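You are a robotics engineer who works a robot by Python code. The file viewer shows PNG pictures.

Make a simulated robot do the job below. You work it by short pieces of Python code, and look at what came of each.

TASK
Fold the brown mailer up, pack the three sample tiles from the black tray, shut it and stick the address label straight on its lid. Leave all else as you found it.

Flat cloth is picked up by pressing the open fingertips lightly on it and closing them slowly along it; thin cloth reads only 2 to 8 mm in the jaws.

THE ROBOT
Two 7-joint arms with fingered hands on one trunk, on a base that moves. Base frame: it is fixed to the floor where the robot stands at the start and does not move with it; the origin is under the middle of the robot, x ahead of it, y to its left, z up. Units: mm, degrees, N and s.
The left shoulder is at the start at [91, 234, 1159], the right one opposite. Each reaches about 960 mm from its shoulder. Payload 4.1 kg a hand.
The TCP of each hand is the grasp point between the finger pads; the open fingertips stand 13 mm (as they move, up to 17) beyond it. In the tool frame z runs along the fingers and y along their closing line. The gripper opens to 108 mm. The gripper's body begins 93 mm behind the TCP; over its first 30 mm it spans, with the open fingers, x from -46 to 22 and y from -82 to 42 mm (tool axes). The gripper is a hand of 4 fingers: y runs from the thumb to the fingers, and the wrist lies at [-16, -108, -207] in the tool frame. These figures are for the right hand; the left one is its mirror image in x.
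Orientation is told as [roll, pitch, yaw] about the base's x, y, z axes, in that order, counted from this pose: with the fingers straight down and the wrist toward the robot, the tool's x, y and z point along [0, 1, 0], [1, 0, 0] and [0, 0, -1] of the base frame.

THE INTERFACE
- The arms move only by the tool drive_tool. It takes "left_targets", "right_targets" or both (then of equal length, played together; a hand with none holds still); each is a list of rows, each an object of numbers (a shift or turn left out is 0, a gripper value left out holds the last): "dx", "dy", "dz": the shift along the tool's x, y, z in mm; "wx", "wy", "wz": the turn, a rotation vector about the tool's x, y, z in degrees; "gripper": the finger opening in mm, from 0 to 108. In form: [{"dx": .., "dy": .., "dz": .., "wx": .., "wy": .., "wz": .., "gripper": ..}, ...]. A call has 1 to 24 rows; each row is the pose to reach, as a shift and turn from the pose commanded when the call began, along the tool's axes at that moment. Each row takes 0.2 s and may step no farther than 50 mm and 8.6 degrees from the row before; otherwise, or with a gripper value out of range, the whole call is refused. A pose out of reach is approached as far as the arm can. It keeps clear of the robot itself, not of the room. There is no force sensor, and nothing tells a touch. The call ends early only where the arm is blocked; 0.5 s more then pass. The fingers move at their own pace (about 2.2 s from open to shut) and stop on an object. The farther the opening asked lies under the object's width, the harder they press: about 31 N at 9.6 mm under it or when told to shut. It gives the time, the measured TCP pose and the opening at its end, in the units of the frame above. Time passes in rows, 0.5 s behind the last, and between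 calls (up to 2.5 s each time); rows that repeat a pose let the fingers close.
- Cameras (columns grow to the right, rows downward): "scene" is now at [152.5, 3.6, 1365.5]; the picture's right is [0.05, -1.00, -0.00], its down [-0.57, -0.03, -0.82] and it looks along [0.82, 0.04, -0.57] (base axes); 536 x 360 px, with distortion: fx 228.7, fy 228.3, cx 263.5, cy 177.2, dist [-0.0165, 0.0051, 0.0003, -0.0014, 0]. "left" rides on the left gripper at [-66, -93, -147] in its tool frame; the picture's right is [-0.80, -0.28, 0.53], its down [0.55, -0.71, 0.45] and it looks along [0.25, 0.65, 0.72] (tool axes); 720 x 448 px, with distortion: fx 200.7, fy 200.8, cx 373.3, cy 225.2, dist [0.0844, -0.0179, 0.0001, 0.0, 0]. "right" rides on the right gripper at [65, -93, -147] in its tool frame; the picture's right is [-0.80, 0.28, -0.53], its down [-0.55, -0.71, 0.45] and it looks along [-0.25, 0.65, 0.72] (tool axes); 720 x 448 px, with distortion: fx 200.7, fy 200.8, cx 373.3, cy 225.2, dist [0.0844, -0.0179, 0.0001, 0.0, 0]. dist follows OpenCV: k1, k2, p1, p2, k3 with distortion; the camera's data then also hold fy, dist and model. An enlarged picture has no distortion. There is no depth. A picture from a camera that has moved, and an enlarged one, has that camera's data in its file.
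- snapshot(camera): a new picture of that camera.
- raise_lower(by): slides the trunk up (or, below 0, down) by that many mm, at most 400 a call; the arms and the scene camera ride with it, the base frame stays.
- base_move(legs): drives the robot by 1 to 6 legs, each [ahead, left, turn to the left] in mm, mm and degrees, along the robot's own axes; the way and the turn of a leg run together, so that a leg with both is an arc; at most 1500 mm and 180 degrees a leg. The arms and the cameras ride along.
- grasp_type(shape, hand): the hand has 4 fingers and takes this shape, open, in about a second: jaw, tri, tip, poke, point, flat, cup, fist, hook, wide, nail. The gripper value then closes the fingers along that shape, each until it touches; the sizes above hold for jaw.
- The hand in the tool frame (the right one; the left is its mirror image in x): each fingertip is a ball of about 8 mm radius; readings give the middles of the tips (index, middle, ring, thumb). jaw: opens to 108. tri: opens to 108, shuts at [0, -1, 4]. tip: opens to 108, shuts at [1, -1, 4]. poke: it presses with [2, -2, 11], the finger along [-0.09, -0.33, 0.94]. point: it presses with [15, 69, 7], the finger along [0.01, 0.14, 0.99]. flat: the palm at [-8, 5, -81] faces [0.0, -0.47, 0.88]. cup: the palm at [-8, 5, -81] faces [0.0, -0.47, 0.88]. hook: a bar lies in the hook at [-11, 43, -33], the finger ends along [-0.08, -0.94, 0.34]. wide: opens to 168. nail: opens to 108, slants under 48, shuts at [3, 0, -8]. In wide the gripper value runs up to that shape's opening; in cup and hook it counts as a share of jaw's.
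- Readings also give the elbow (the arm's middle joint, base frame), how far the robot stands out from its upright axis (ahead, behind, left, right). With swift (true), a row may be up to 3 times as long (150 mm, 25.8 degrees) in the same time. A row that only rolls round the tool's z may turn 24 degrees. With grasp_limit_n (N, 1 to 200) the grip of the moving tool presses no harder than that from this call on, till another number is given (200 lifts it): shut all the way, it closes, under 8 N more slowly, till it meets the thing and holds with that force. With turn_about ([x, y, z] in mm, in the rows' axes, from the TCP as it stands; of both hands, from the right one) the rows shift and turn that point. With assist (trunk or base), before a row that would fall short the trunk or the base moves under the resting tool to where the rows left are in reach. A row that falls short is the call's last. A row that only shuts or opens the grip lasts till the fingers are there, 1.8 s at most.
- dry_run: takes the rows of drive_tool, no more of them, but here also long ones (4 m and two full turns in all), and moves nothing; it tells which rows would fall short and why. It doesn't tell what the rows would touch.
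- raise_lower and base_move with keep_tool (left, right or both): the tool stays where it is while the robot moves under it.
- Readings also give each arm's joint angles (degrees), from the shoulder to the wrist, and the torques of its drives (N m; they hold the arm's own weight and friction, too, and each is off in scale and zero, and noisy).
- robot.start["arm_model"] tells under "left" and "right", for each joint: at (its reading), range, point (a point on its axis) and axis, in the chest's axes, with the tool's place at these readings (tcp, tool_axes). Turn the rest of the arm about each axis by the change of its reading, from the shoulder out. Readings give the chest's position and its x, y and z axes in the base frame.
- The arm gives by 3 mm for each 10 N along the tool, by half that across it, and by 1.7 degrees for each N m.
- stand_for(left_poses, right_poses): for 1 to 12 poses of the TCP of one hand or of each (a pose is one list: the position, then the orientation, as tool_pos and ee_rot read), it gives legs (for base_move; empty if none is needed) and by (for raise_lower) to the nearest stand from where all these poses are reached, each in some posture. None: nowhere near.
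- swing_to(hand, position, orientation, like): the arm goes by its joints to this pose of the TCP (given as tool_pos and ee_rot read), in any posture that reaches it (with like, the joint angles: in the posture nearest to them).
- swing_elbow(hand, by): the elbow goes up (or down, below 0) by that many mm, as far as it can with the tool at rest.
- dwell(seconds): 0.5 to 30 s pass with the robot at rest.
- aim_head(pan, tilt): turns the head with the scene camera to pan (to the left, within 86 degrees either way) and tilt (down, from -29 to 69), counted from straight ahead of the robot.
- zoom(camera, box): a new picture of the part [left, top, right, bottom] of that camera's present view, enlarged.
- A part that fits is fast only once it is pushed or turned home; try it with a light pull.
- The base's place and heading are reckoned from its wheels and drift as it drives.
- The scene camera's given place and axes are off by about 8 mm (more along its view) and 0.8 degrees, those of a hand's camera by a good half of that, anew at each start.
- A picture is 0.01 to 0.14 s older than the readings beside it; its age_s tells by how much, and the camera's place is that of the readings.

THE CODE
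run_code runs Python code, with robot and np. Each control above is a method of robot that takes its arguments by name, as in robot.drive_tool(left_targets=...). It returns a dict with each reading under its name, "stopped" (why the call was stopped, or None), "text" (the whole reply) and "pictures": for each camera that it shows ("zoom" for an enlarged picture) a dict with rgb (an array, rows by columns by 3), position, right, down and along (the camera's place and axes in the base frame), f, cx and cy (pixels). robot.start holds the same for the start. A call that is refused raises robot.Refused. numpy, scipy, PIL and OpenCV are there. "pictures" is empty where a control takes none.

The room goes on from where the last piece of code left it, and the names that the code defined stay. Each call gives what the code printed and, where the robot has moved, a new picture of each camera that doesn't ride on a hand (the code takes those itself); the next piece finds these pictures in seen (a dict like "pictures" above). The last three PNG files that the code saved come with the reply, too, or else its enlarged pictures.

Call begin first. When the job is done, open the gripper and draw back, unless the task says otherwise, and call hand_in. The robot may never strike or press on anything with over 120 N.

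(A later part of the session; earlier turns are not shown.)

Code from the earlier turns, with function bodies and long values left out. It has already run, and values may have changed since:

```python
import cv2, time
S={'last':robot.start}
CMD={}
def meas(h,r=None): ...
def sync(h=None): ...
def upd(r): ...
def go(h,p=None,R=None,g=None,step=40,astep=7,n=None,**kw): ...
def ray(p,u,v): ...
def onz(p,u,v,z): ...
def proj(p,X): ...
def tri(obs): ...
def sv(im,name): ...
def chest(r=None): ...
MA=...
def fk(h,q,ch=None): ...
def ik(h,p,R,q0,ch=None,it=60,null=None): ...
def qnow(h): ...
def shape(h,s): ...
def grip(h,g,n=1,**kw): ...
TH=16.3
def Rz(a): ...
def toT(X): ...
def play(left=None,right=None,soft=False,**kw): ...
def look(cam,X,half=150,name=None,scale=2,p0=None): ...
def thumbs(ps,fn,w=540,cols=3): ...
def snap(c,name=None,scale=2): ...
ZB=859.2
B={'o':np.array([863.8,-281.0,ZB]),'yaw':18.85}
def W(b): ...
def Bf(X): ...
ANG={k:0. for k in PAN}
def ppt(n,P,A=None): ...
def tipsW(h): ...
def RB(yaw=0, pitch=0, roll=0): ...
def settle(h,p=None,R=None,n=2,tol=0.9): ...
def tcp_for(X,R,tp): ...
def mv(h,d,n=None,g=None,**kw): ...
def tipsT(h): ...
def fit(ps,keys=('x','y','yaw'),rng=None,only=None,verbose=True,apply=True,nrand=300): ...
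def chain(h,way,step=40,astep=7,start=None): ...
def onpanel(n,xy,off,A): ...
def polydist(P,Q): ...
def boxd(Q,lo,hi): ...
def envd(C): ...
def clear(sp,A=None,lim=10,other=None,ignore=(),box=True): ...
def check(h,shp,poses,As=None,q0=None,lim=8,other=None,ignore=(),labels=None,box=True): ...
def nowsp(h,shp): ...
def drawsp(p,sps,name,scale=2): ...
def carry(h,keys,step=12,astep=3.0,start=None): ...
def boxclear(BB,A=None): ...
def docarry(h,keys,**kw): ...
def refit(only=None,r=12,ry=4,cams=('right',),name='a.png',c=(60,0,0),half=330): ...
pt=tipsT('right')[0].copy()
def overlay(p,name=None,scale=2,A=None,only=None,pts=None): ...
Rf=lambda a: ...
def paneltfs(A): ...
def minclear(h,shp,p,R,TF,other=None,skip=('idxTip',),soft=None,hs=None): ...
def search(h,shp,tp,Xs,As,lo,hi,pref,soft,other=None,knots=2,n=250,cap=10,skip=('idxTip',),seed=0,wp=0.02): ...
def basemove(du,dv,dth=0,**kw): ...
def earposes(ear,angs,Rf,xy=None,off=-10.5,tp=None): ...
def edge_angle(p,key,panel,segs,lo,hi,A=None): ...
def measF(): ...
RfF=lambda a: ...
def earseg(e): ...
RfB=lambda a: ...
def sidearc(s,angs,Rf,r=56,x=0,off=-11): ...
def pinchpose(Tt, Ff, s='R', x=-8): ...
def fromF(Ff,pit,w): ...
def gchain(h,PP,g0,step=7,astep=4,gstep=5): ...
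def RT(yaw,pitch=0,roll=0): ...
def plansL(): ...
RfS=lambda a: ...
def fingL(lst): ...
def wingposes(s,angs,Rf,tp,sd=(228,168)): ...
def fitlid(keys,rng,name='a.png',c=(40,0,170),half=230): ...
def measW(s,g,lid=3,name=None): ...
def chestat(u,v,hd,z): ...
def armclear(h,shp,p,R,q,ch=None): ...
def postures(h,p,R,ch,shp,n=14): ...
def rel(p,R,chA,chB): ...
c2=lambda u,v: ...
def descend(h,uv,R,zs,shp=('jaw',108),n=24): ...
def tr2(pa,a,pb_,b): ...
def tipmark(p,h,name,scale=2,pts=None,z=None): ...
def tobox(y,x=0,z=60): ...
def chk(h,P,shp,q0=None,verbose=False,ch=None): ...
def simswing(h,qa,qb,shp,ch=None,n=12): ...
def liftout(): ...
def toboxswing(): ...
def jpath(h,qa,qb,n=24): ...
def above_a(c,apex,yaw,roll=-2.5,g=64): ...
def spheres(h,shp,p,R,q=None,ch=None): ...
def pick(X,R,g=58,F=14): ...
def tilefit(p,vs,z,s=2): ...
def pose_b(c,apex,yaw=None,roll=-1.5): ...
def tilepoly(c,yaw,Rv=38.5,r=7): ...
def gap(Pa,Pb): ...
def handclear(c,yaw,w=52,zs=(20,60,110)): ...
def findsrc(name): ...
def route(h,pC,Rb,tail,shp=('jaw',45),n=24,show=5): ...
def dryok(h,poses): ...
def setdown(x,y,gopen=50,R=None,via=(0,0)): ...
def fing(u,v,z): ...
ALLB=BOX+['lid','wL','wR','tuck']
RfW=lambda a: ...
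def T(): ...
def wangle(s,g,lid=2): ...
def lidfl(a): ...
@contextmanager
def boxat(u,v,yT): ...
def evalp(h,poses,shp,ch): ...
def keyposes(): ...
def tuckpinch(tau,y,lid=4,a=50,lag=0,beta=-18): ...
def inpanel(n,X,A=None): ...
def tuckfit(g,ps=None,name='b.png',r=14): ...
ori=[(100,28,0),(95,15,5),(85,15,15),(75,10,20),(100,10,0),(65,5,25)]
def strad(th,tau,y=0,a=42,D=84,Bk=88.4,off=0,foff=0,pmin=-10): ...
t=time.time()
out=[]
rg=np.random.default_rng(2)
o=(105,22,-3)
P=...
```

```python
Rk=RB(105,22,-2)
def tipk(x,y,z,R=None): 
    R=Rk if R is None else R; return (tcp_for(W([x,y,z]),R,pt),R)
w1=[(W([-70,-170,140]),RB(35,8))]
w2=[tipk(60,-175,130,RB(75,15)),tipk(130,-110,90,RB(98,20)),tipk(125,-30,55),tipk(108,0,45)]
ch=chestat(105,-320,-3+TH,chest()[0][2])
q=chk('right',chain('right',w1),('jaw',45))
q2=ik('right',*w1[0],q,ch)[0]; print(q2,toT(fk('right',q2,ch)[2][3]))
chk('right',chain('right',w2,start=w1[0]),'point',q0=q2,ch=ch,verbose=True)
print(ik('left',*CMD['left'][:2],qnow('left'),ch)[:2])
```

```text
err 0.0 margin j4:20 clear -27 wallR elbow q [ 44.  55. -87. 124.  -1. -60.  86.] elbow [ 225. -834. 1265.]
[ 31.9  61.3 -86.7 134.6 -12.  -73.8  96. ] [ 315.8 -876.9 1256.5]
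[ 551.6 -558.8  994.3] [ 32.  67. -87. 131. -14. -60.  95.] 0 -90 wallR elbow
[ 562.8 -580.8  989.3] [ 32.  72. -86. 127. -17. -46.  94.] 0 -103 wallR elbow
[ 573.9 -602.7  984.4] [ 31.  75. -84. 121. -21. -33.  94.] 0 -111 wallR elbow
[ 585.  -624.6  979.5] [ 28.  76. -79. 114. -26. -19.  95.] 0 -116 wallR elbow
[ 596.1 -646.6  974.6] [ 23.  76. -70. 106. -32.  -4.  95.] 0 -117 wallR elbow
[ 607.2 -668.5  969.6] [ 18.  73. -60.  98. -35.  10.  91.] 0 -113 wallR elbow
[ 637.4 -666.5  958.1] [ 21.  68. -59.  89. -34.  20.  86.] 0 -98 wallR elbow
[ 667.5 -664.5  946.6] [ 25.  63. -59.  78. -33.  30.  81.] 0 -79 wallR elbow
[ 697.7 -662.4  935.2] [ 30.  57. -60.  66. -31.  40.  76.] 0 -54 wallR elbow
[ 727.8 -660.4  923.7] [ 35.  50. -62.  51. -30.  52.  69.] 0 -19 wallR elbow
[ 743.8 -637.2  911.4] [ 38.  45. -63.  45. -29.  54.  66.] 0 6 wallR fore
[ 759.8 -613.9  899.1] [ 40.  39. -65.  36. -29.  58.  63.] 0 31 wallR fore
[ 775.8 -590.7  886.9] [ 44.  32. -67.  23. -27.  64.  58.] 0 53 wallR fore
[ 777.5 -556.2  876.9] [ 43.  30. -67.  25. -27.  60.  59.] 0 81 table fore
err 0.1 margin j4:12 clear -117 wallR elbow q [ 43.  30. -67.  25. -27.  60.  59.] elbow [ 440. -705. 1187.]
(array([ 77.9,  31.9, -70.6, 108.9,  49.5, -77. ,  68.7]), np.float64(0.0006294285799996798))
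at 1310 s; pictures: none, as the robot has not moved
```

```python
def lowelbow(h,p,R,q,dz,ch=None):
    z0=fk(h,q,ch)[2][3][2]
    for i in range(60):
        t,Rt,P,A=fk(h,q,ch)
        if (P[3][2]-z0-dz)*np.sign(dz)>=0: break
        J=np.vstack([np.cross(A,t-P).T/300,A.T]); n=np.linalg.svd(J)[2][-1]; dzq=np.array([np.cross(A[i],P[3]-P[i])[2] if i<4 else 0 for i in range(7)])@n
        q=ik(h,p,R,q+n*np.sign(dzq*dz)*3,ch)[0]
    return q
w0=[(W([-95,-125,140]),RB(15,8))]
q0=chk('right',chain('right',w0),('jaw',45))
for dz in (-90,-120,-150):
  q1=lowelbow('right',*w0[0],q0,dz); print(dz,q1.round(),toT(fk('right',q1)[2][3]).round())
  for stand in [(105,-320,-3),(130,-290,-5),(150,-270,-8)]:
    ch=chestat(stand[0],stand[1],stand[2]+TH,chest()[0][2])
    q=chk('right',chain('right',w1+w2[:1],start=w0[0]),('jaw',45),q0=q1) if stand[0]==105 else q
    q2=ik('right',*w2[0],q,ch)[0]; print('  ',stand,end=' '); chk('right',chain('right',w2,start=w2[0]),'point',q0=q2,ch=ch)
```

```text
err 0.0 margin j6:20 clear 37 wallR elbow q [ 43.  40. -86. 123.  -1. -89.  99.] elbow [ 274. -770. 1208.]
-90 [ 25.  31. -65. 121.  -9. -89.  76.] [ 199. -714. 1116.]
err 0.1 margin j4:19 clear -56 wallR elbow q [  63.   62. -108.   94.   46.   12.   26.] elbow [ 256. -855. 1370.]
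   (105, -320, -3) err 0.1 margin j3:19 clear -117 wallR elbow q [  59.   35. -127.   44.   40.   52.   36.] elbow [ 485. -723. 1262.]
   (130, -290, -5) err 0.1 margin j3:20 clear -97 wallR elbow q [  59.   37. -125.   47.   37.   53.   35.] elbow [ 490. -719. 1267.]
   (150, -270, -8) err 0.1 margin j3:19 clear -83 wallR elbow q [  60.   36. -126.   47.   36.   54.   35.] elbow [ 491. -712. 1268.]
-120 [ 18.  25. -58. 120. -12. -88.  66.] [ 173. -678. 1087.]
err 0.1 margin j4:19 clear -55 wallR elbow q [  72.   60. -120.   97.   72.   15.    6.] elbow [ 288. -843. 1405.]
   (105, -320, -3) err 0.1 margin j3:11 clear -113 wallR elbow q [  62.   33. -134.   45.   49.   54.   33.] elbow [ 493. -716. 1271.]
   (130, -290, -5) err 0.1 margin j4:28 clear -87 wallR elbow q [ 40.  35. -43.  51. 119. -58. -93.] elbow [ 436. -724. 1197.]
   (150, -270, -8) err 0.1 margin j3:9 clear -79 wallR elbow q [  63.   34. -135.   49.   47.   55.   30.] elbow [ 504. -703. 1280.]
-150 [ 11.  16. -48. 119. -17. -86.  53.] [ 142. -615. 1056.]
err 0.1 margin j4:20 clear -46 wallR elbow q [ 39.  60. -62.  98.  96. -24. -36.] elbow [ 196. -853. 1283.]
   (105, -320, -3) err 0.1 margin j3:11 clear -114 wallR elbow q [  62.   33. -134.   45.   49.   54.   33.] elbow [ 494. -715. 1272.]
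   (130, -290, -5) err 0.1 margin j3:12 clear -96 wallR elbow q [  62.   36. -133.   48.   46.   54.   31.] elbow [ 501. -711. 1278.]
   (150, -270, -8) err 0.1 margin j4:29 clear -82 wallR elbow q [ 41.  34. -44.  51. 120. -59. -94.] elbow [ 437. -716. 1198.]
at 1310 s; pictures: none, as the robot has not moved
```

```python
def simguard(h,P,shp,q,ch=None,vlim=-745,show=True):
    m=MA[h]; worst=99; cl=(999,); n=0
    for ps_ in P:
        q,e,PP=ik(h,ps_[0],ps_[1],q,ch); k=0
        while toT(PP[3])[1]<vlim and k<6:
            q=lowelbow(h,ps_[0],ps_[1],q,-25,ch); PP=fk(h,q,ch)[2]; k+=1; n+=1
        mg=np.minimum(q-m['rng'][:,0],m['rng'][:,1]-q); worst=min(worst,mg.min()); c=armclear(h,shp,ps_[0],ps_[1],q,ch); cl=min(cl,c)
        if show: print(q.round(),round(e),k,toT(PP[3]).round(),round(c[0]),c[1],c[2])
    print('margin',round(worst),'clear',round(cl[0]),cl[1],cl[2],'drops',n); return q
q=simguard('right',chain('right',w0+w1+w2[:1]),'point',qnow('right'),vlim=-720)
for stand in [(105,-320,-3),(130,-285,-6)]:
    ch=chestat(stand[0],stand[1],stand[2]+TH,chest()[0][2]); print(stand)
    simguard('right',[w2[0]]+chain('right',w2[1:],start=w2[0]),'point',q,ch,show=stand[0]==130)
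    print(evalp('left',[strad(*x)[0] for x in ((85,61),(55,70),(30,108))]+[strad(2,90,off=22)[0]],('jaw',68),ch))
```

```text
[ 33.  28. -70. 116.  -1. -97.  88.] 0 2 [ 258. -701. 1136.] 106 wallR elbow
[ 27.  28. -65. 118.  -7. -93.  79.] 0 1 [ 221. -699. 1116.] 108 wallR elbow
[ 26.  32. -66. 121.  -8. -89.  77.] 0 0 [ 204. -720. 1122.] 87 wallR elbow
[ 15.  27. -52. 122.  -9. -81.  57.] 0 2 [ 149. -685. 1085.] 122 wallR elbow
[ 15.  32. -51. 123.  -3. -75.  52.] 0 0 [ 140. -716. 1101.] 91 wallR elbow
[ 11.  31. -43. 124.   4. -71.  38.] 0 1 [ 116. -705. 1091.] 102 wallR elbow
[  8.  29. -34. 122.  13. -65.  23.] 0 1 [ 106. -694. 1084.] 113 wallR elbow
[  8.  27. -26. 119.  24. -63.   7.] 0 1 [ 106. -685. 1079.] 122 wallR elbow
[ 10.  32. -26. 115.  36. -58.  -1.] 0 0 [ 113. -719. 1099.] 88 wallR elbow
[ 11.  30. -18. 110.  48. -60. -18.] 0 1 [ 126. -710. 1095.] 97 wallR elbow
[ 14.  24.  -9. 103.  57. -68. -35.] 0 1 [ 150. -689. 1087.] 66 wallR wrist
[ 17.  28.  -8.  96.  67. -69. -45.] 0 0 [ 169. -712. 1105.] 30 wallR wrist
margin 18 clear 30 wallR wrist drops 10
(105, -320, -3)
margin 30 clear -7 wallR wrist drops 1
(75, 37, 87)
(130, -285, -6)
[ -3.  33.   2. 113.  67. -66. -40.] 0 0 [ 164. -741. 1100.] 30 wallR wrist
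[  4.  25.   9. 104.  68. -77. -52.] 0 1 [ 217. -699. 1078.] 19 wallR wrist
[ 10.  26.   7.  95.  73. -78. -59.] 0 0 [ 257. -707. 1089.] 9 wallR wrist
[ 16.  27.   5.  83.  77. -80. -68.] 0 0 [ 300. -712. 1105.] 0 wallR wrist
[ 24.  27.   3.  69.  80. -82. -77.] 0 0 [ 350. -711. 1127.] -7 wallR wrist
[ 27.  25.   1.  64.  80. -81. -82.] 0 0 [ 372. -697. 1132.] 13 wallR wrist
[ 31.  23.  -0.  57.  80. -81. -86.] 0 0 [ 396. -683. 1141.] 33 wallR wrist
[ 36.  21.  -1.  47.  81. -80. -93.] 0 0 [ 425. -666. 1155.] 53 wallR wrist
[ 35.  18.  -3.  50.  79. -77. -91.] 0 0 [ 421. -649. 1144.] 88 wallR wrist
margin 31 clear -7 wallR wrist drops 1
(67, 33, 76)
at 1310 s; pictures: none, as the robot has not moved
```

```python
w2=[tipk(40,-165,120,RB(55,5)),tipk(115,-140,110,RB(75,5)),tipk(125,-60,80,RB(95,12)),tipk(120,-10,55),tipk(108,0,45)]
w1=[(W([-70,-165,140]),RB(30,6))]
q=simguard('right',chain('right',w0+w1+w2[:1]),'point',qnow('right'),vlim=-720,show=False)
ch=chestat(130,-285,-6+TH,chest()[0][2])
simguard('right',[w2[0]]+chain('right',w2[1:],start=w2[0]),'point',q,ch,show=False)
print([round(minclear('right','point',p_,R_,paneltfs(None),skip=())) for p_,R_,_ in chain('right',w0+w1+w2,step=25)])
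def guarded(h,P,vlim=-725):
    for ps_ in P:
        for k in range(5):
            q,e,PP=ik(h,ps_[0],ps_[1],qnow(h))
            if toT(PP[3])[1]>=vlim: break
            upd(robot.swing_elbow(hand=h,by=-30))
        play(**{h:[ps_]})
    print(qnow(h).round(),toT(S['last'][h+'_elbow']).round())
guarded('right',chain('right',w0+w1)); shape('right','point'); sync('right'); guarded('right',chain('right',w2[:1]))
```

```text
margin 18 clear 87 wallR elbow drops 9
margin 18 clear 50 wallR wrist drops 1
[42, 38, 38, 29, 22, 16, 6, 8, 18, 28, 39, 33, 28, 24, 25, 32, 26, 27, 29, 31, 29, 28, 27, 15]
[ 15.  32. -48. 124.   2. -75.  48.] [ 136. -715. 1100.]
[ 10.  22. -15. 112.  36. -72. -12.] [ 132. -670. 1075.]
at 1327 s; pictures: scene
```

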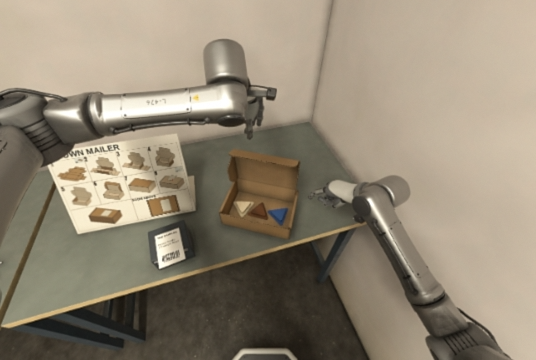

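```python
basemove(55,-24,11,keep_tool='both'); print(qnow('left').round(),qnow('right').round(),toT(S['last']['right_elbow']))
r=upd(robot.aim_head(pan=-12,tilt=48))
ps_=refit(only=ALLB,r=8,ry=3,cams=('left','right'),name='b.png',c=(0,0,100),half=280)
Rk=RB(105,22,-2)
w2=[tipk(115,-140,110,RB(75,5)),tipk(125,-60,80,RB(95,12)),tipk(120,-10,55),tipk(108,0,45)]
guarded('right',chain('right',w2,step=35),vlim=-745); settle('right'); print(Bf(tipsW('right')),armclear('right','point',*meas('right'),qnow('right')))
p=snap('right'); overlay(p,'a.png',2,only=ALLB+['F'])
```

```text
None [] [206.0, -231.9, 10.4] T [ 132.6 -280.4    0. ]
[ 78.  31. -71. 112.  48. -82.  75.] [ -8.  26.  -5. 127.  35. -72. -10.] [ 137.5 -686.3 1072.3]
fit {'x': 788.9, 'y': -219.2, 'yaw': -15.3} score 1433 of 2666 T [ 695.7 -431.8  859.2]
[ 34.  19.  -2.  53.  79. -78. -89.] [ 418. -646. 1143.]
[[108.3  -4.   42.3]
 [157.2 -87.1  71. ]
 [172.8 -88.4  76.4]
 [123.2 -43.5  56.9]] (np.float64(86.15792230623663), 'wallR', np.str_('wrist'))
at 1344 s; pictures: scene, b.png, a.png
```

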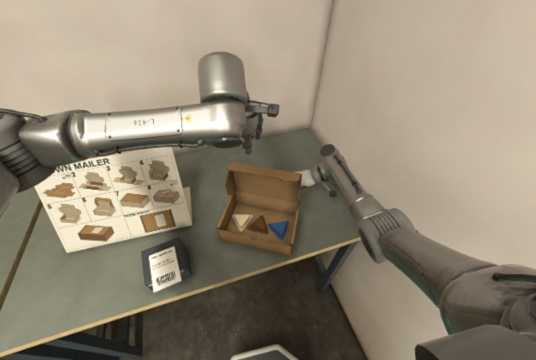

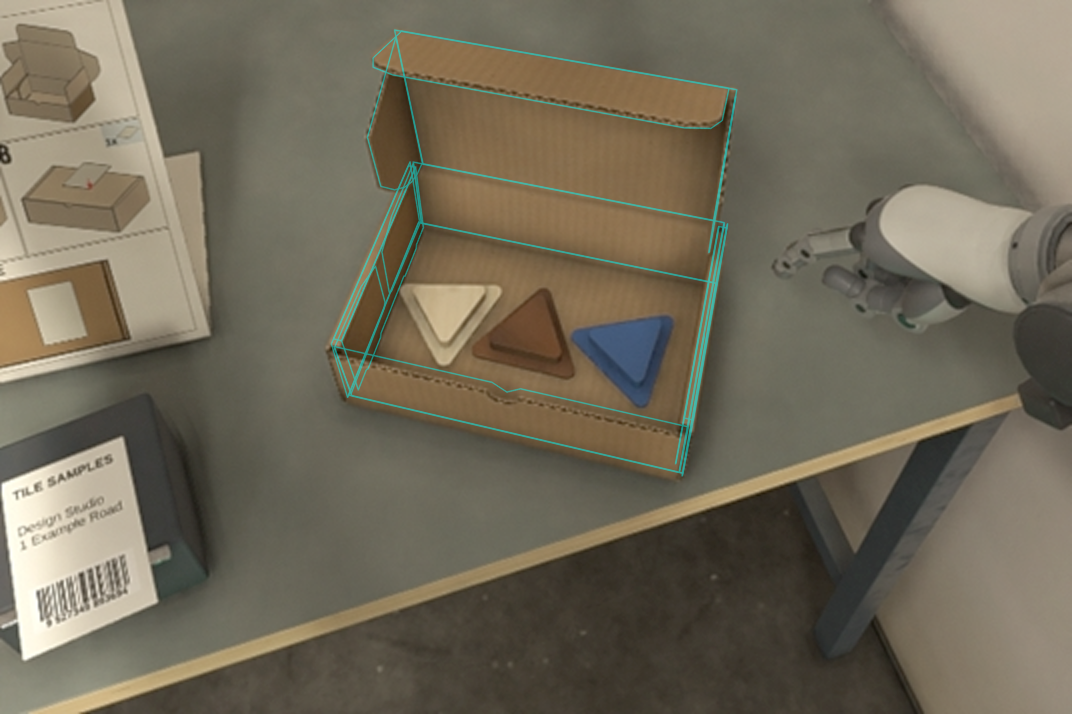

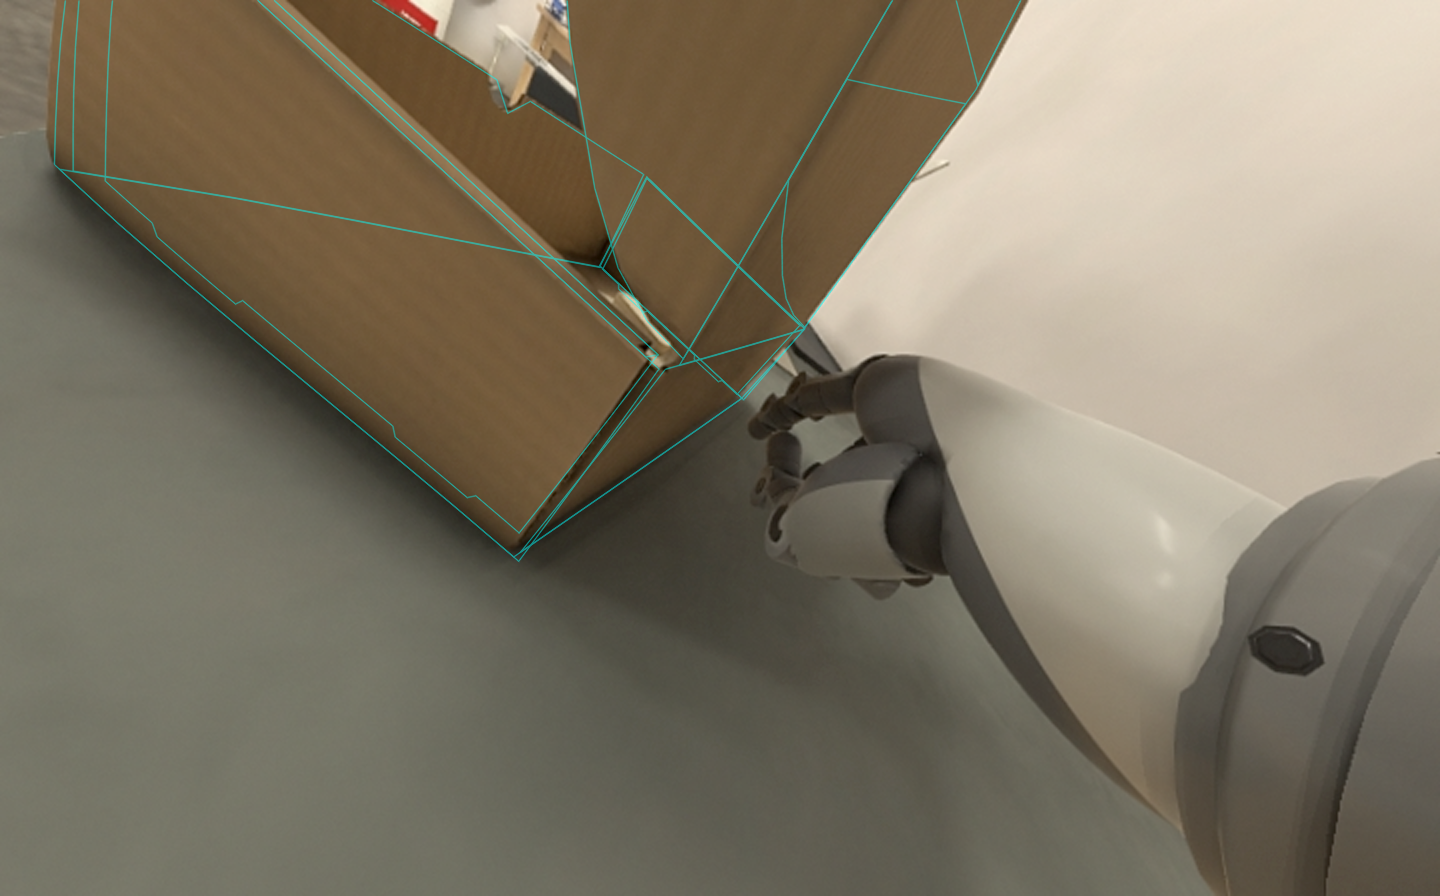

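```python
def shiftof(pa,pb2,X,half=40):
    uv=proj(pa,X)[0]; u,v=int(uv[0]),int(uv[1]); A=cv2.cvtColor(pa['rgb'],cv2.COLOR_RGB2GRAY).astype('f')[v-half:v+half,u-half:u+half]
    uv2=proj(pb2,X)[0]; u2,v2=int(uv2[0]),int(uv2[1]); Bm=cv2.cvtColor(pb2['rgb'],cv2.COLOR_RGB2GRAY).astype('f')[v2-half:v2+half,u2-half:u2+half]
    (dx,dy),_=cv2.phaseCorrelate(A,Bm,cv2.createHanningWindow(A.shape,cv2.CV_32F)); z=np.array(X)[2]
    return (Bf(onz(pb2,u2+dx,v2+dy,z))-Bf(onz(pa,u,v,z)))[:2]
p0=look('scene',W([0,0,40]),170)
for x in (97,94,91.5,89):
    settle('right',*tipk(x,0,45)); p1=look('scene',W([0,0,40]),170); s=shiftof(p0,p1,W([-5,0,17]),60); print(x,Bf(tipsW('right'))[0],s)
    if s[0]<-1.0: break
ps=[p1,snap('left'),snap('right')]; fit(ps,('x','y','yaw'),{'x':6,'y':4,'yaw':2},only=['base','soL','soR','siL','siR','rimL','rimR','F'])
overlay(p1,'a.png',2.5,only=['base','rimL','rimR','F','Bk']); print(Bf(tipsW('right'))[0])
pLa=look('left',W([-60,0,70]),140,'b.png')
```

```text
97 [95.3 -3.9 41.4] [0.1 0.1]
94 [93.8 -3.5 42.1] [-0.1  0.1]
91.5 [89.3 -1.5 43.7] [-0.   0.1]
89 [90.7 -4.2 41.9] [0.1 0.1]
fit {'x': 784.0, 'y': -216.6, 'yaw': -15.0} score 948 of 1628 T [ 691.7 -428.   859.2]
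[96.1 -5.8 41.9]
at 1349 s; pictures: scene, a.png, b.png
```

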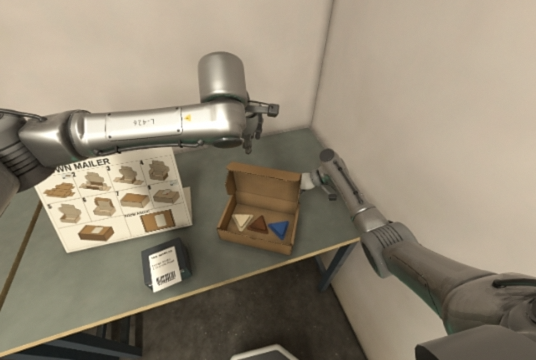

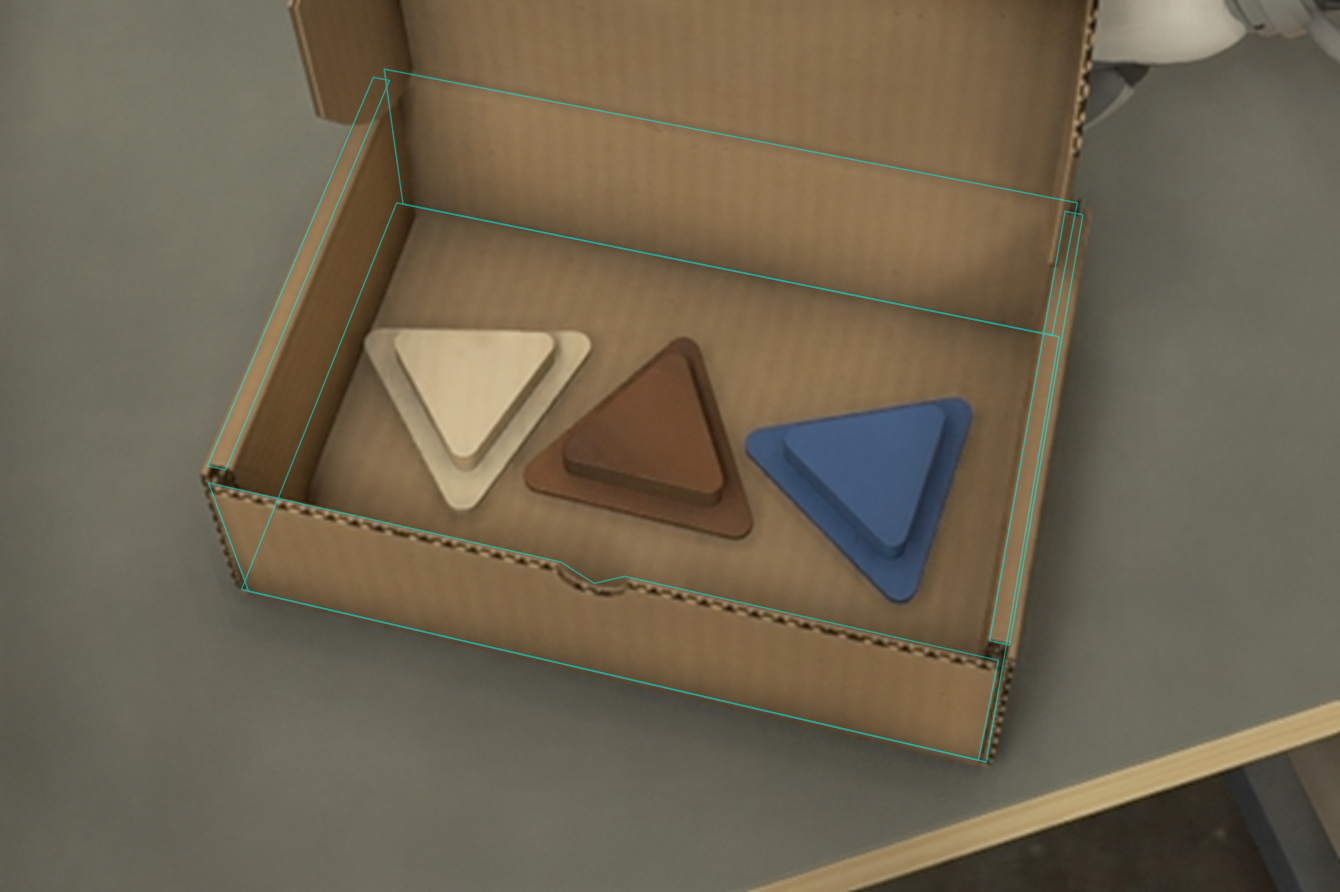

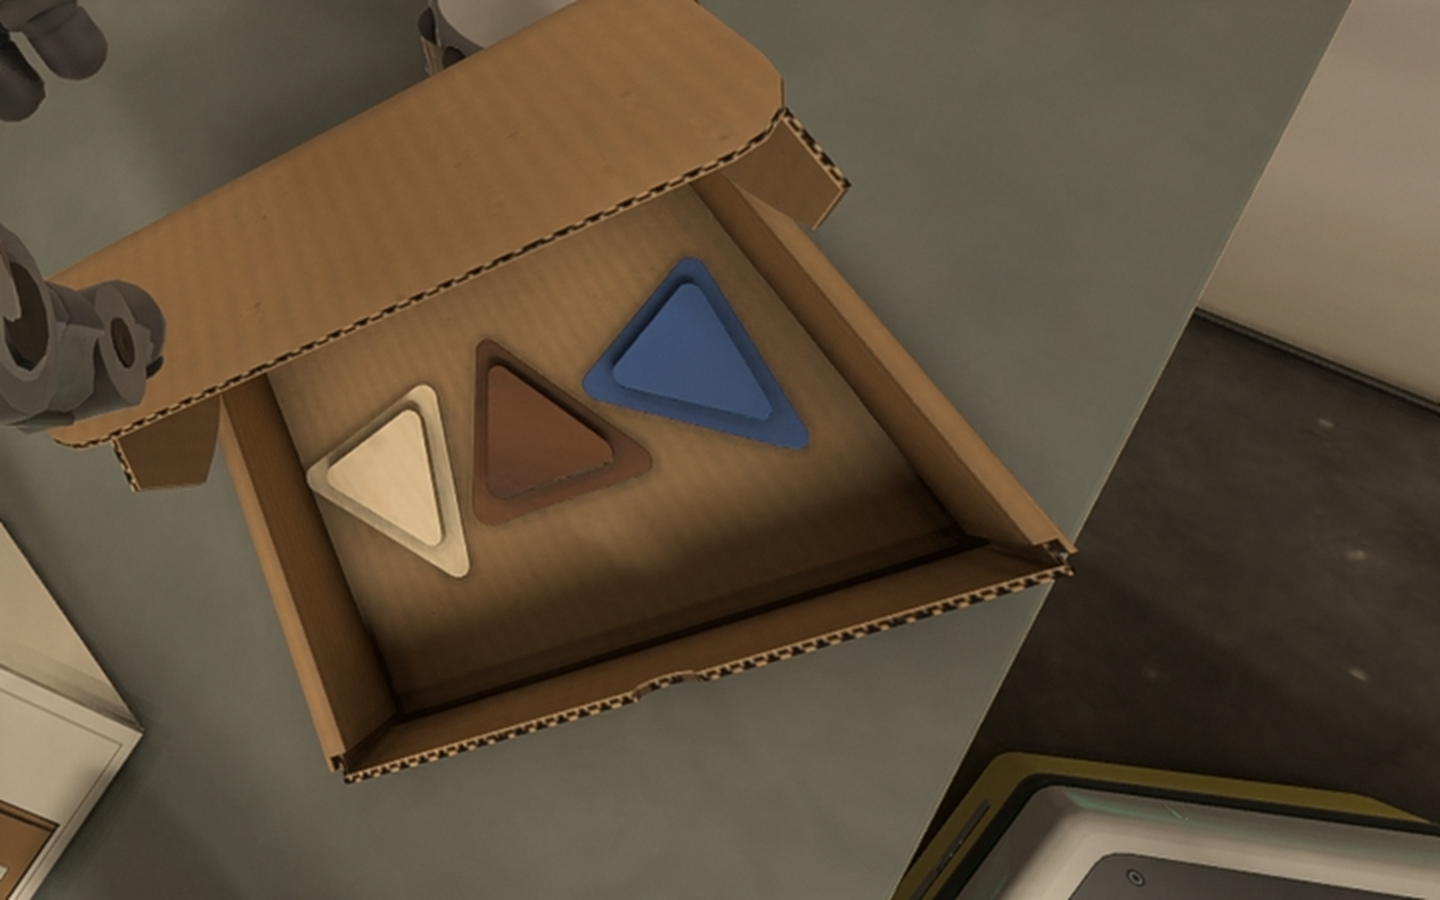

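```python
def gam(p,s=2,g=0.75):
    im=cv2.resize(p['rgb'],None,fx=s,fy=s,interpolation=cv2.INTER_CUBIC); return np.clip(255*(im/255.)**g,0,255).astype(np.uint8)
pS1=look('scene',W([30,-100,170]),110); sv(gam(pS1,2.5),'a.png')
pL1=look('left',W([35,-110,240]),75); sv(gam(pL1),'b.png')
pR1=look('right',W([55,-118,150]),110); sv(gam(pR1),'c.png')
def tS(a,b):
    X,e=tri([(p1,(a[0]+.5)/2.5-.5,(a[1]+.5)/2.5-.5),(pLa,*c2(*b))]); return Bf(X),e
for n,a,b in [('FL',(207,482),(345,776)),('FR',(1003,662),(1069,568)),('notchL',(560,565),(636,692)),('notchR',(627,582),(701,673)),('rimL in front',(235,470),(346,753)),('rimR in front',(988,643),(1037,543))]: print(n,*tS(a,b))
```

```text
FL [-85.5 123.7  80. ] [0.4 0.4]
FR [ -86.5 -123.    79.5] [2.2 2.2]
notchL [-86.1  10.8  78.5] [1.1 1.1]
notchR [-86.3 -10.8  77.7] [0.4 0.4]
rimL in front [-79.4 118.4  80.4] [2. 2.]
rimR in front [ -79.7 -119.4   76.7] [0.5 0.5]
at 1349 s; pictures: a.png, b.png, c.png
```

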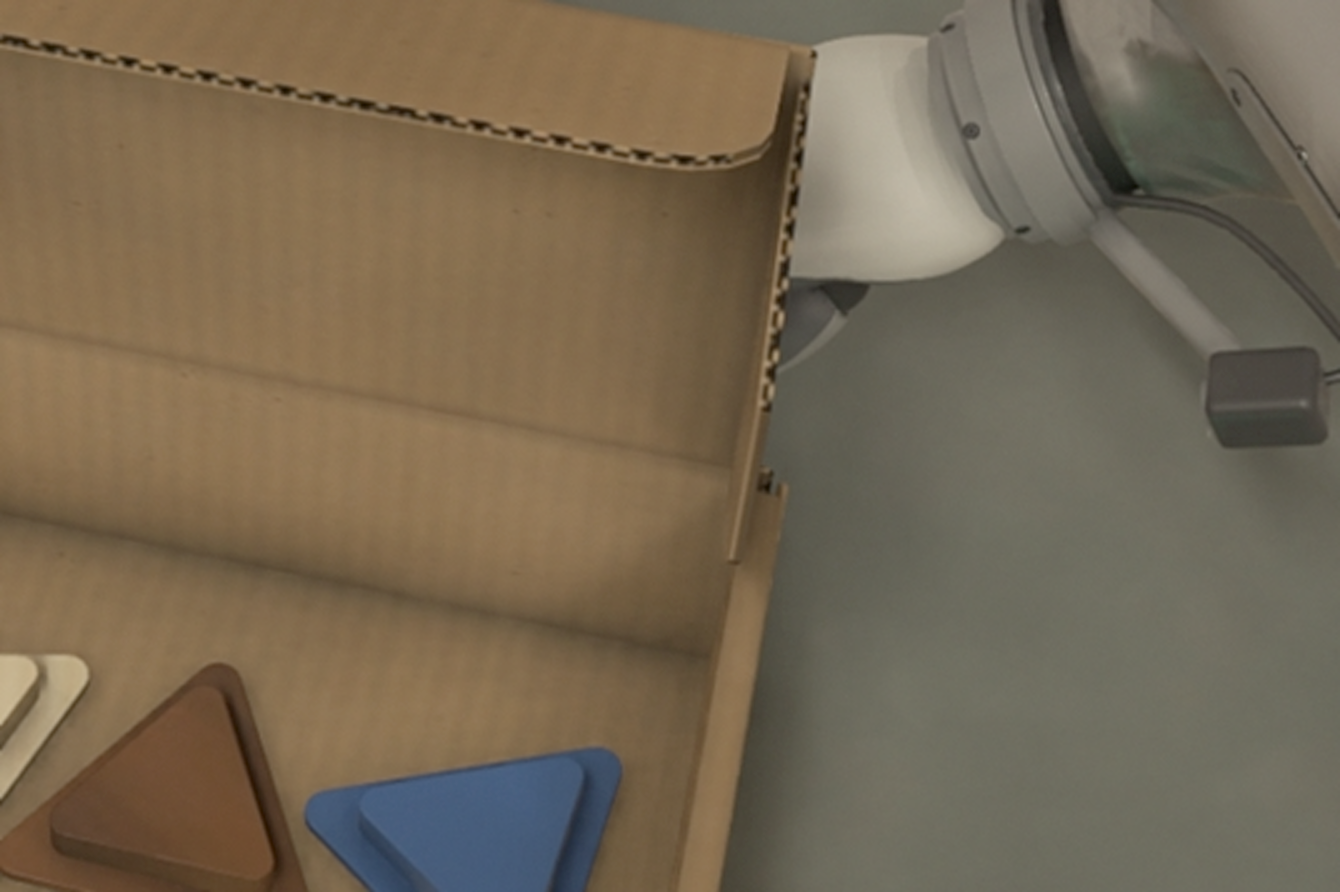

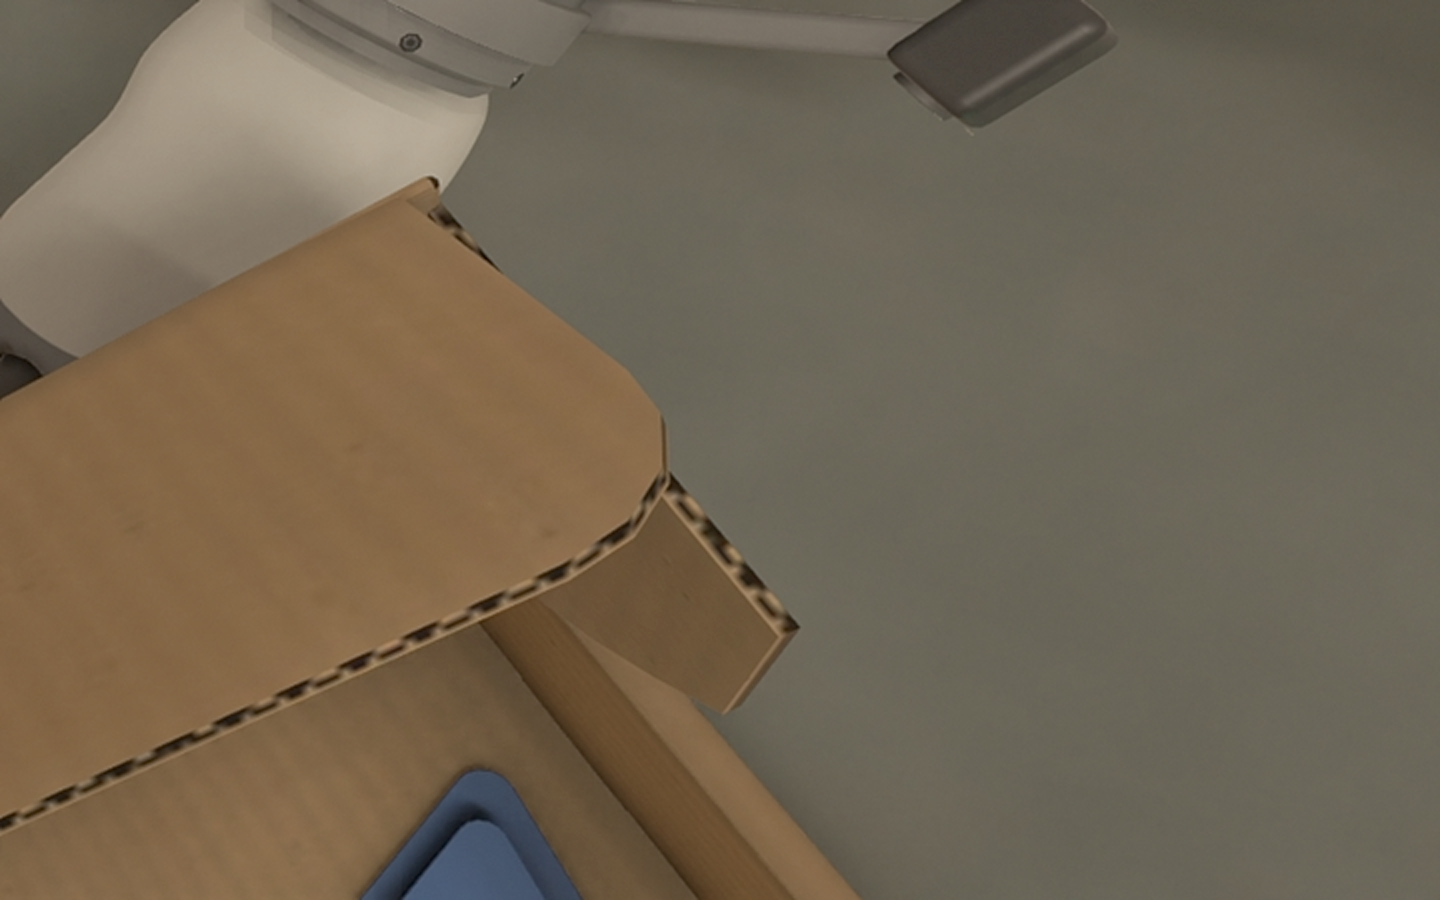

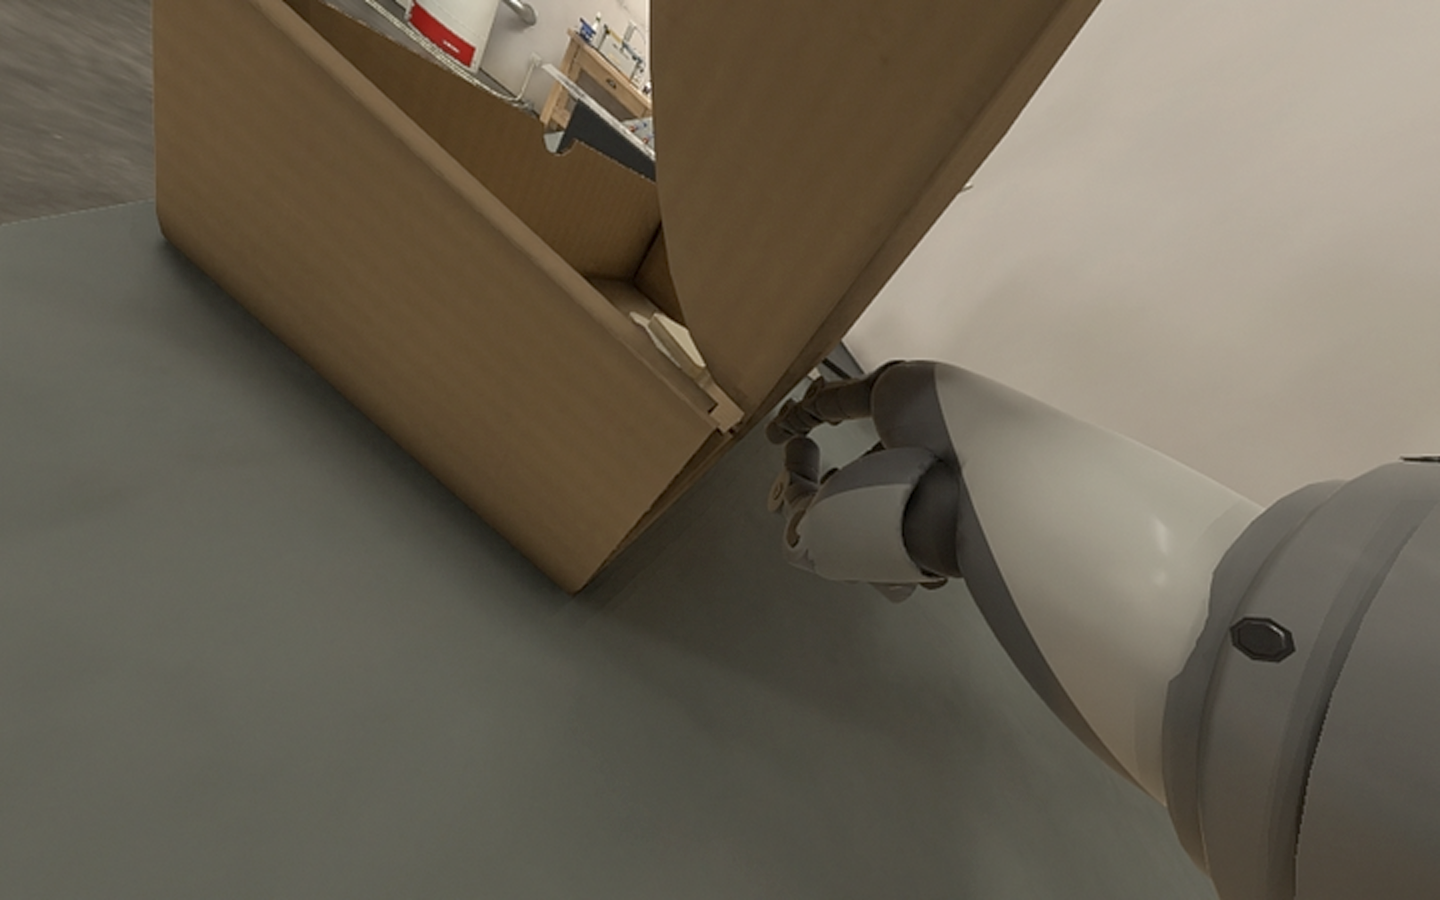

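```python
def t3(*obs):
    X,e=tri([(p,(u+.5)/s-.5,(v+.5)/s-.5) for p,s,u,v in obs]); return Bf(X),e
PT={}
for n,a,b in [('C',(813,52),(434,183)),('tuckroot',(789,49),(405,201)),('tucktip',(700,160),(572,566)),('wingtop',(768,405),(790,628)),('winglow',(734,560),(730,708))]:
    PT[n],e=t3((pS1,2.5,*a),(pL1,2,*b)); print(n,PT[n],e)
print('Bk top end',*t3((pS1,2.5,766,472),(pR1,2,733,431)))
print('side wall top rear',*t3((pS1,2.5,787,487),(pR1,2,713,428)))
print('notch from right',*t3((p1,2.5,560,565),(pR1,2,577,139)),*t3((p1,2.5,627,582),(pR1,2,541,120)))
print('model C',ppt('lid',[320,-115.5]),'tip',ppt('tuck',[392,-90]),'wing',ppt('wR',[289,-184]),ppt('wR',[230,-184]),'H',ppt('lid',[160,-115.5]),ANG['Bk'],ANG['lid'])
# hinge crease on the plane x=82.5
for uv in [(10,328),(400,403),(725,468)]:
    o,d=ray(pS1,(uv[0]+.5)/2.5-.5,(uv[1]+.5)/2.5-.5); o=Bf(o); d=Rz(B['yaw']).T@d; print([ (o+d*(x-o[0])/d[0]).round(1).tolist() for x in (80,82,84)])
for uv in [(10,513),(400,592),(708,655)]: print('floor crease',Bf(onz(pS1,(uv[0]+.5)/2.5-.5,(uv[1]+.5)/2.5-.5,ZB+2)))
```

```text
C [  76.  -116.   235.8] [0.6 0.6]
tuckroot [  75.3 -111.1  236.3] [0.5 0.5]
tucktip [ 14.3 -94.7 263.7] [5. 5.]
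wingtop [   9.1 -119.1  202.1] [1.1 1.1]
winglow [  12.9 -118.4  141.7] [0.7 0.7]
Bk top end [  86.9 -122.7   77.4] [1.1 1.1]
side wall top rear [  83.5 -128.3   77.3] [0.9 0.9]
notch from right [-85.   10.6  78.6] [1.2 1.2] [-86.3 -11.2  78.1] [0.2 0.2]
model C [  70.4 -115.5  237.9] tip [  4.7 -90.  267.3] wing [   4.8 -116.7  201.2] [   9.8 -116.7  142.4] H [  84.  -115.5   78.5] 88.17999999999999 6.7
[[80.0, 66.3, 84.3], [82.0, 67.1, 81.6], [84.0, 67.8, 78.9]]
[[80.0, -33.1, 84.4], [82.0, -32.8, 81.7], [84.0, -32.4, 78.9]]
[[80.0, -113.2, 83.4], [82.0, -113.2, 80.7], [84.0, -113.2, 78.0]]
floor crease [80.5 71.2  2. ]
floor crease [ 80.4 -35.6   2. ]
floor crease [  80.2 -117.1    2. ]
at 1349 s; pictures: none, as the robot has not moved
```

```python
def xz2(obs):
    A=[];b=[]
    for p,s,u,v in obs:
        o,d=ray(p,(u+.5)/s-.5,(v+.5)/s-.5); o=Bf(o); d=Rz(B['yaw']).T@d; n=np.array([d[2],-d[0]]); n/=np.linalg.norm(n); A.append(n); b.append(n@o[[0,2]])
    return np.linalg.lstsq(np.array(A),np.array(b),rcond=None)[0]
tip=xz2([(pS1,2.5,500,131),(pL1,2,350,667)]); Cc=PT['C'][[0,2]]; print(tip,np.linalg.norm(tip-Cc),np.degrees(np.arctan2(-(tip-Cc)[0],(tip-Cc)[1])))
ANG.update(Bk=86.5,F=86.8,lid=7.2,tuck=62,wR=87.5)
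print(ppt('lid',[320,-115.5]),ppt('tuck',[392,-90]),ppt('wR',[289,-184]))
p0=look('scene',W([0,0,40]),170)
for k in range(4):
    mv('right',[-2,0,0]); p1=look('scene',W([0,0,40]),170); s=shiftof(p0,p1,W([-5,0,17]),60); print(Bf(tipsW('right'))[0],s)
    if s[0]<-0.4: break
B['o']=B['o']+Rz(B['yaw'])@[s[0],s[1],0]
overlay(p1,'a.png',2.5,only=['base','rimL','rimR','F','Bk','lid','wL','wR'])
```

```text
[ 11.1 268.5] 72.59214755747011 63.28372898699254
[  76.  -115.5  238. ] [ 10.3 -90.  267.6] [   9.7 -118.5  202.7]
[95.2 -4.7 43.1] [-0. -0.]
[92.6 -4.8 43.3] [-0.1  0. ]
[92.3 -4.7 43.1] [-0.1  0.1]
[87.3 -3.5 44.1] [-2.3  0.5]
at 1351 s; pictures: scene, a.png
```

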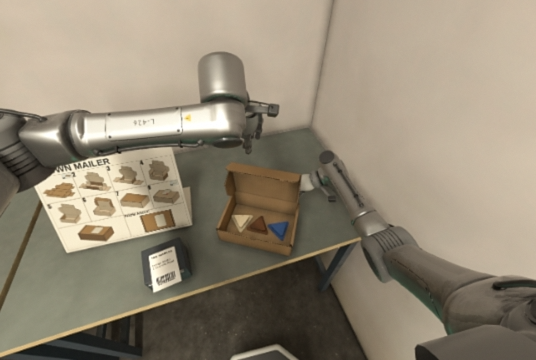

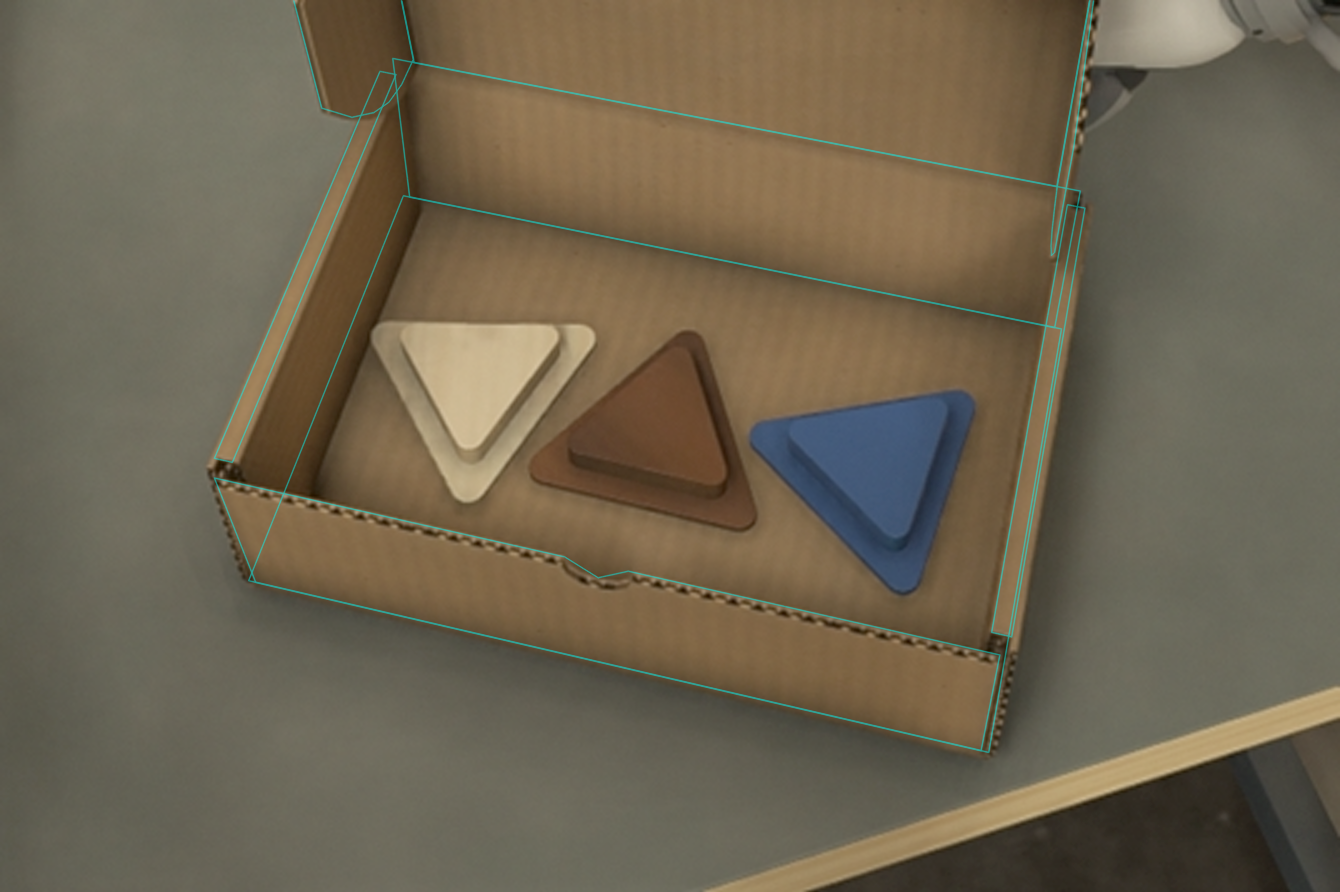

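```python
ANG.update(tuck=59.6)
def strad(th,tau,y=0,a=42,D=84,Bk=86.5,off=0,foff=0,pmin=-10):
    A={'Bk':Bk,'lid':180-th-Bk,'tuck':tau}; Tt=onpanel('tuck',(320+a,y),-9.2-off,A)
    ss=np.linspace(320,200,481); F=ppt('lid',np.c_[ss,np.full(len(ss),y),np.full(len(ss),-9.0-foff)],A); i=np.argmin(np.abs(np.linalg.norm(F-Tt,axis=1)-D)); Ff=F[i]
    d=Ff-Tt; R=RB(0,max(pmin,np.degrees(np.arctan2(d[2],d[0]))+1)); return (tcp_for(W(Tt),R,[4,-D/2,2.7]),R),A,320-ss[i]
grip('left',68,n=2); print(tipsT('left'))
slow=[(86.3,59.6),(76,63),(66,66.5),(56,69.5),(45,72),(33,74)]
SP=[strad(*x,a=45) for x in slow]; pre=[strad(*slow[0],a=45,off=40)[0],strad(*slow[0],a=45,off=8)[0]]
spr=nowsp('right','point'); check('left',('jaw',68),pre+[s[0] for s in SP],[{},{}]+[s[1] for s in SP],lim=8,other=spr)
if dryok('left',pre+[s[0] for s in SP]):
    play(left=chain('left',pre[:1],step=25)); settle('left',*pre[1]); print(inpanel('tuck',tipsW('left'))[3],qnow('left').round())
    ims=[]
    for s in SP[:4]:
        play(left=chain('left',[s[0]],step=7,astep=3)); print(s[1],CMD['left'][0]-meas('left')[0]); ims+=[look('scene',W([0,0,130]),190),snap('right')]
    thumbs(ims[2:],'a.png',760,2)
```

```text
[[ -8.9  41.1   4.6]
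 [  9.9  41.4   4.6]
 [ 27.2  41.8  -0.5]
 [  4.2 -42.1   3.4]]
0 j2:41 
1 j2:41 tuck:thTip=7
2 j2:42 tuck:thTip=-1
3 j6:41 tuck:thTip=-1
4 j6:40 tuck:thTip=-1
5 j4:38 tuck:thTip=-1
6 j4:35 lid:idxTip=-1 lid:midTip=-1 lid:ringTip=3 tuck:thTip=-1
7 j4:31 lid:idxTip=-1 lid:midTip=-1 lid:ringTip=3 tuck:thTip=-1
every row is in reach
[365.8  -0.  -17. ] [ 77.  18. -76.  90.  54. -74.  64.]
{'Bk': 86.5, 'lid': 7.200000000000003, 'tuck': 59.6} [-0.7  0.2  0.7]
{'Bk': 86.5, 'lid': 17.5, 'tuck': 63} [-2.3  0.4 -0.7]
{'Bk': 86.5, 'lid': 27.5, 'tuck': 66.5} [-1.1 -0.1  0.8]
{'Bk': 86.5, 'lid': 37.5, 'tuck': 69.5} [-0.6  0.1 -0.7]
at 1360 s; pictures: scene, a.png
```

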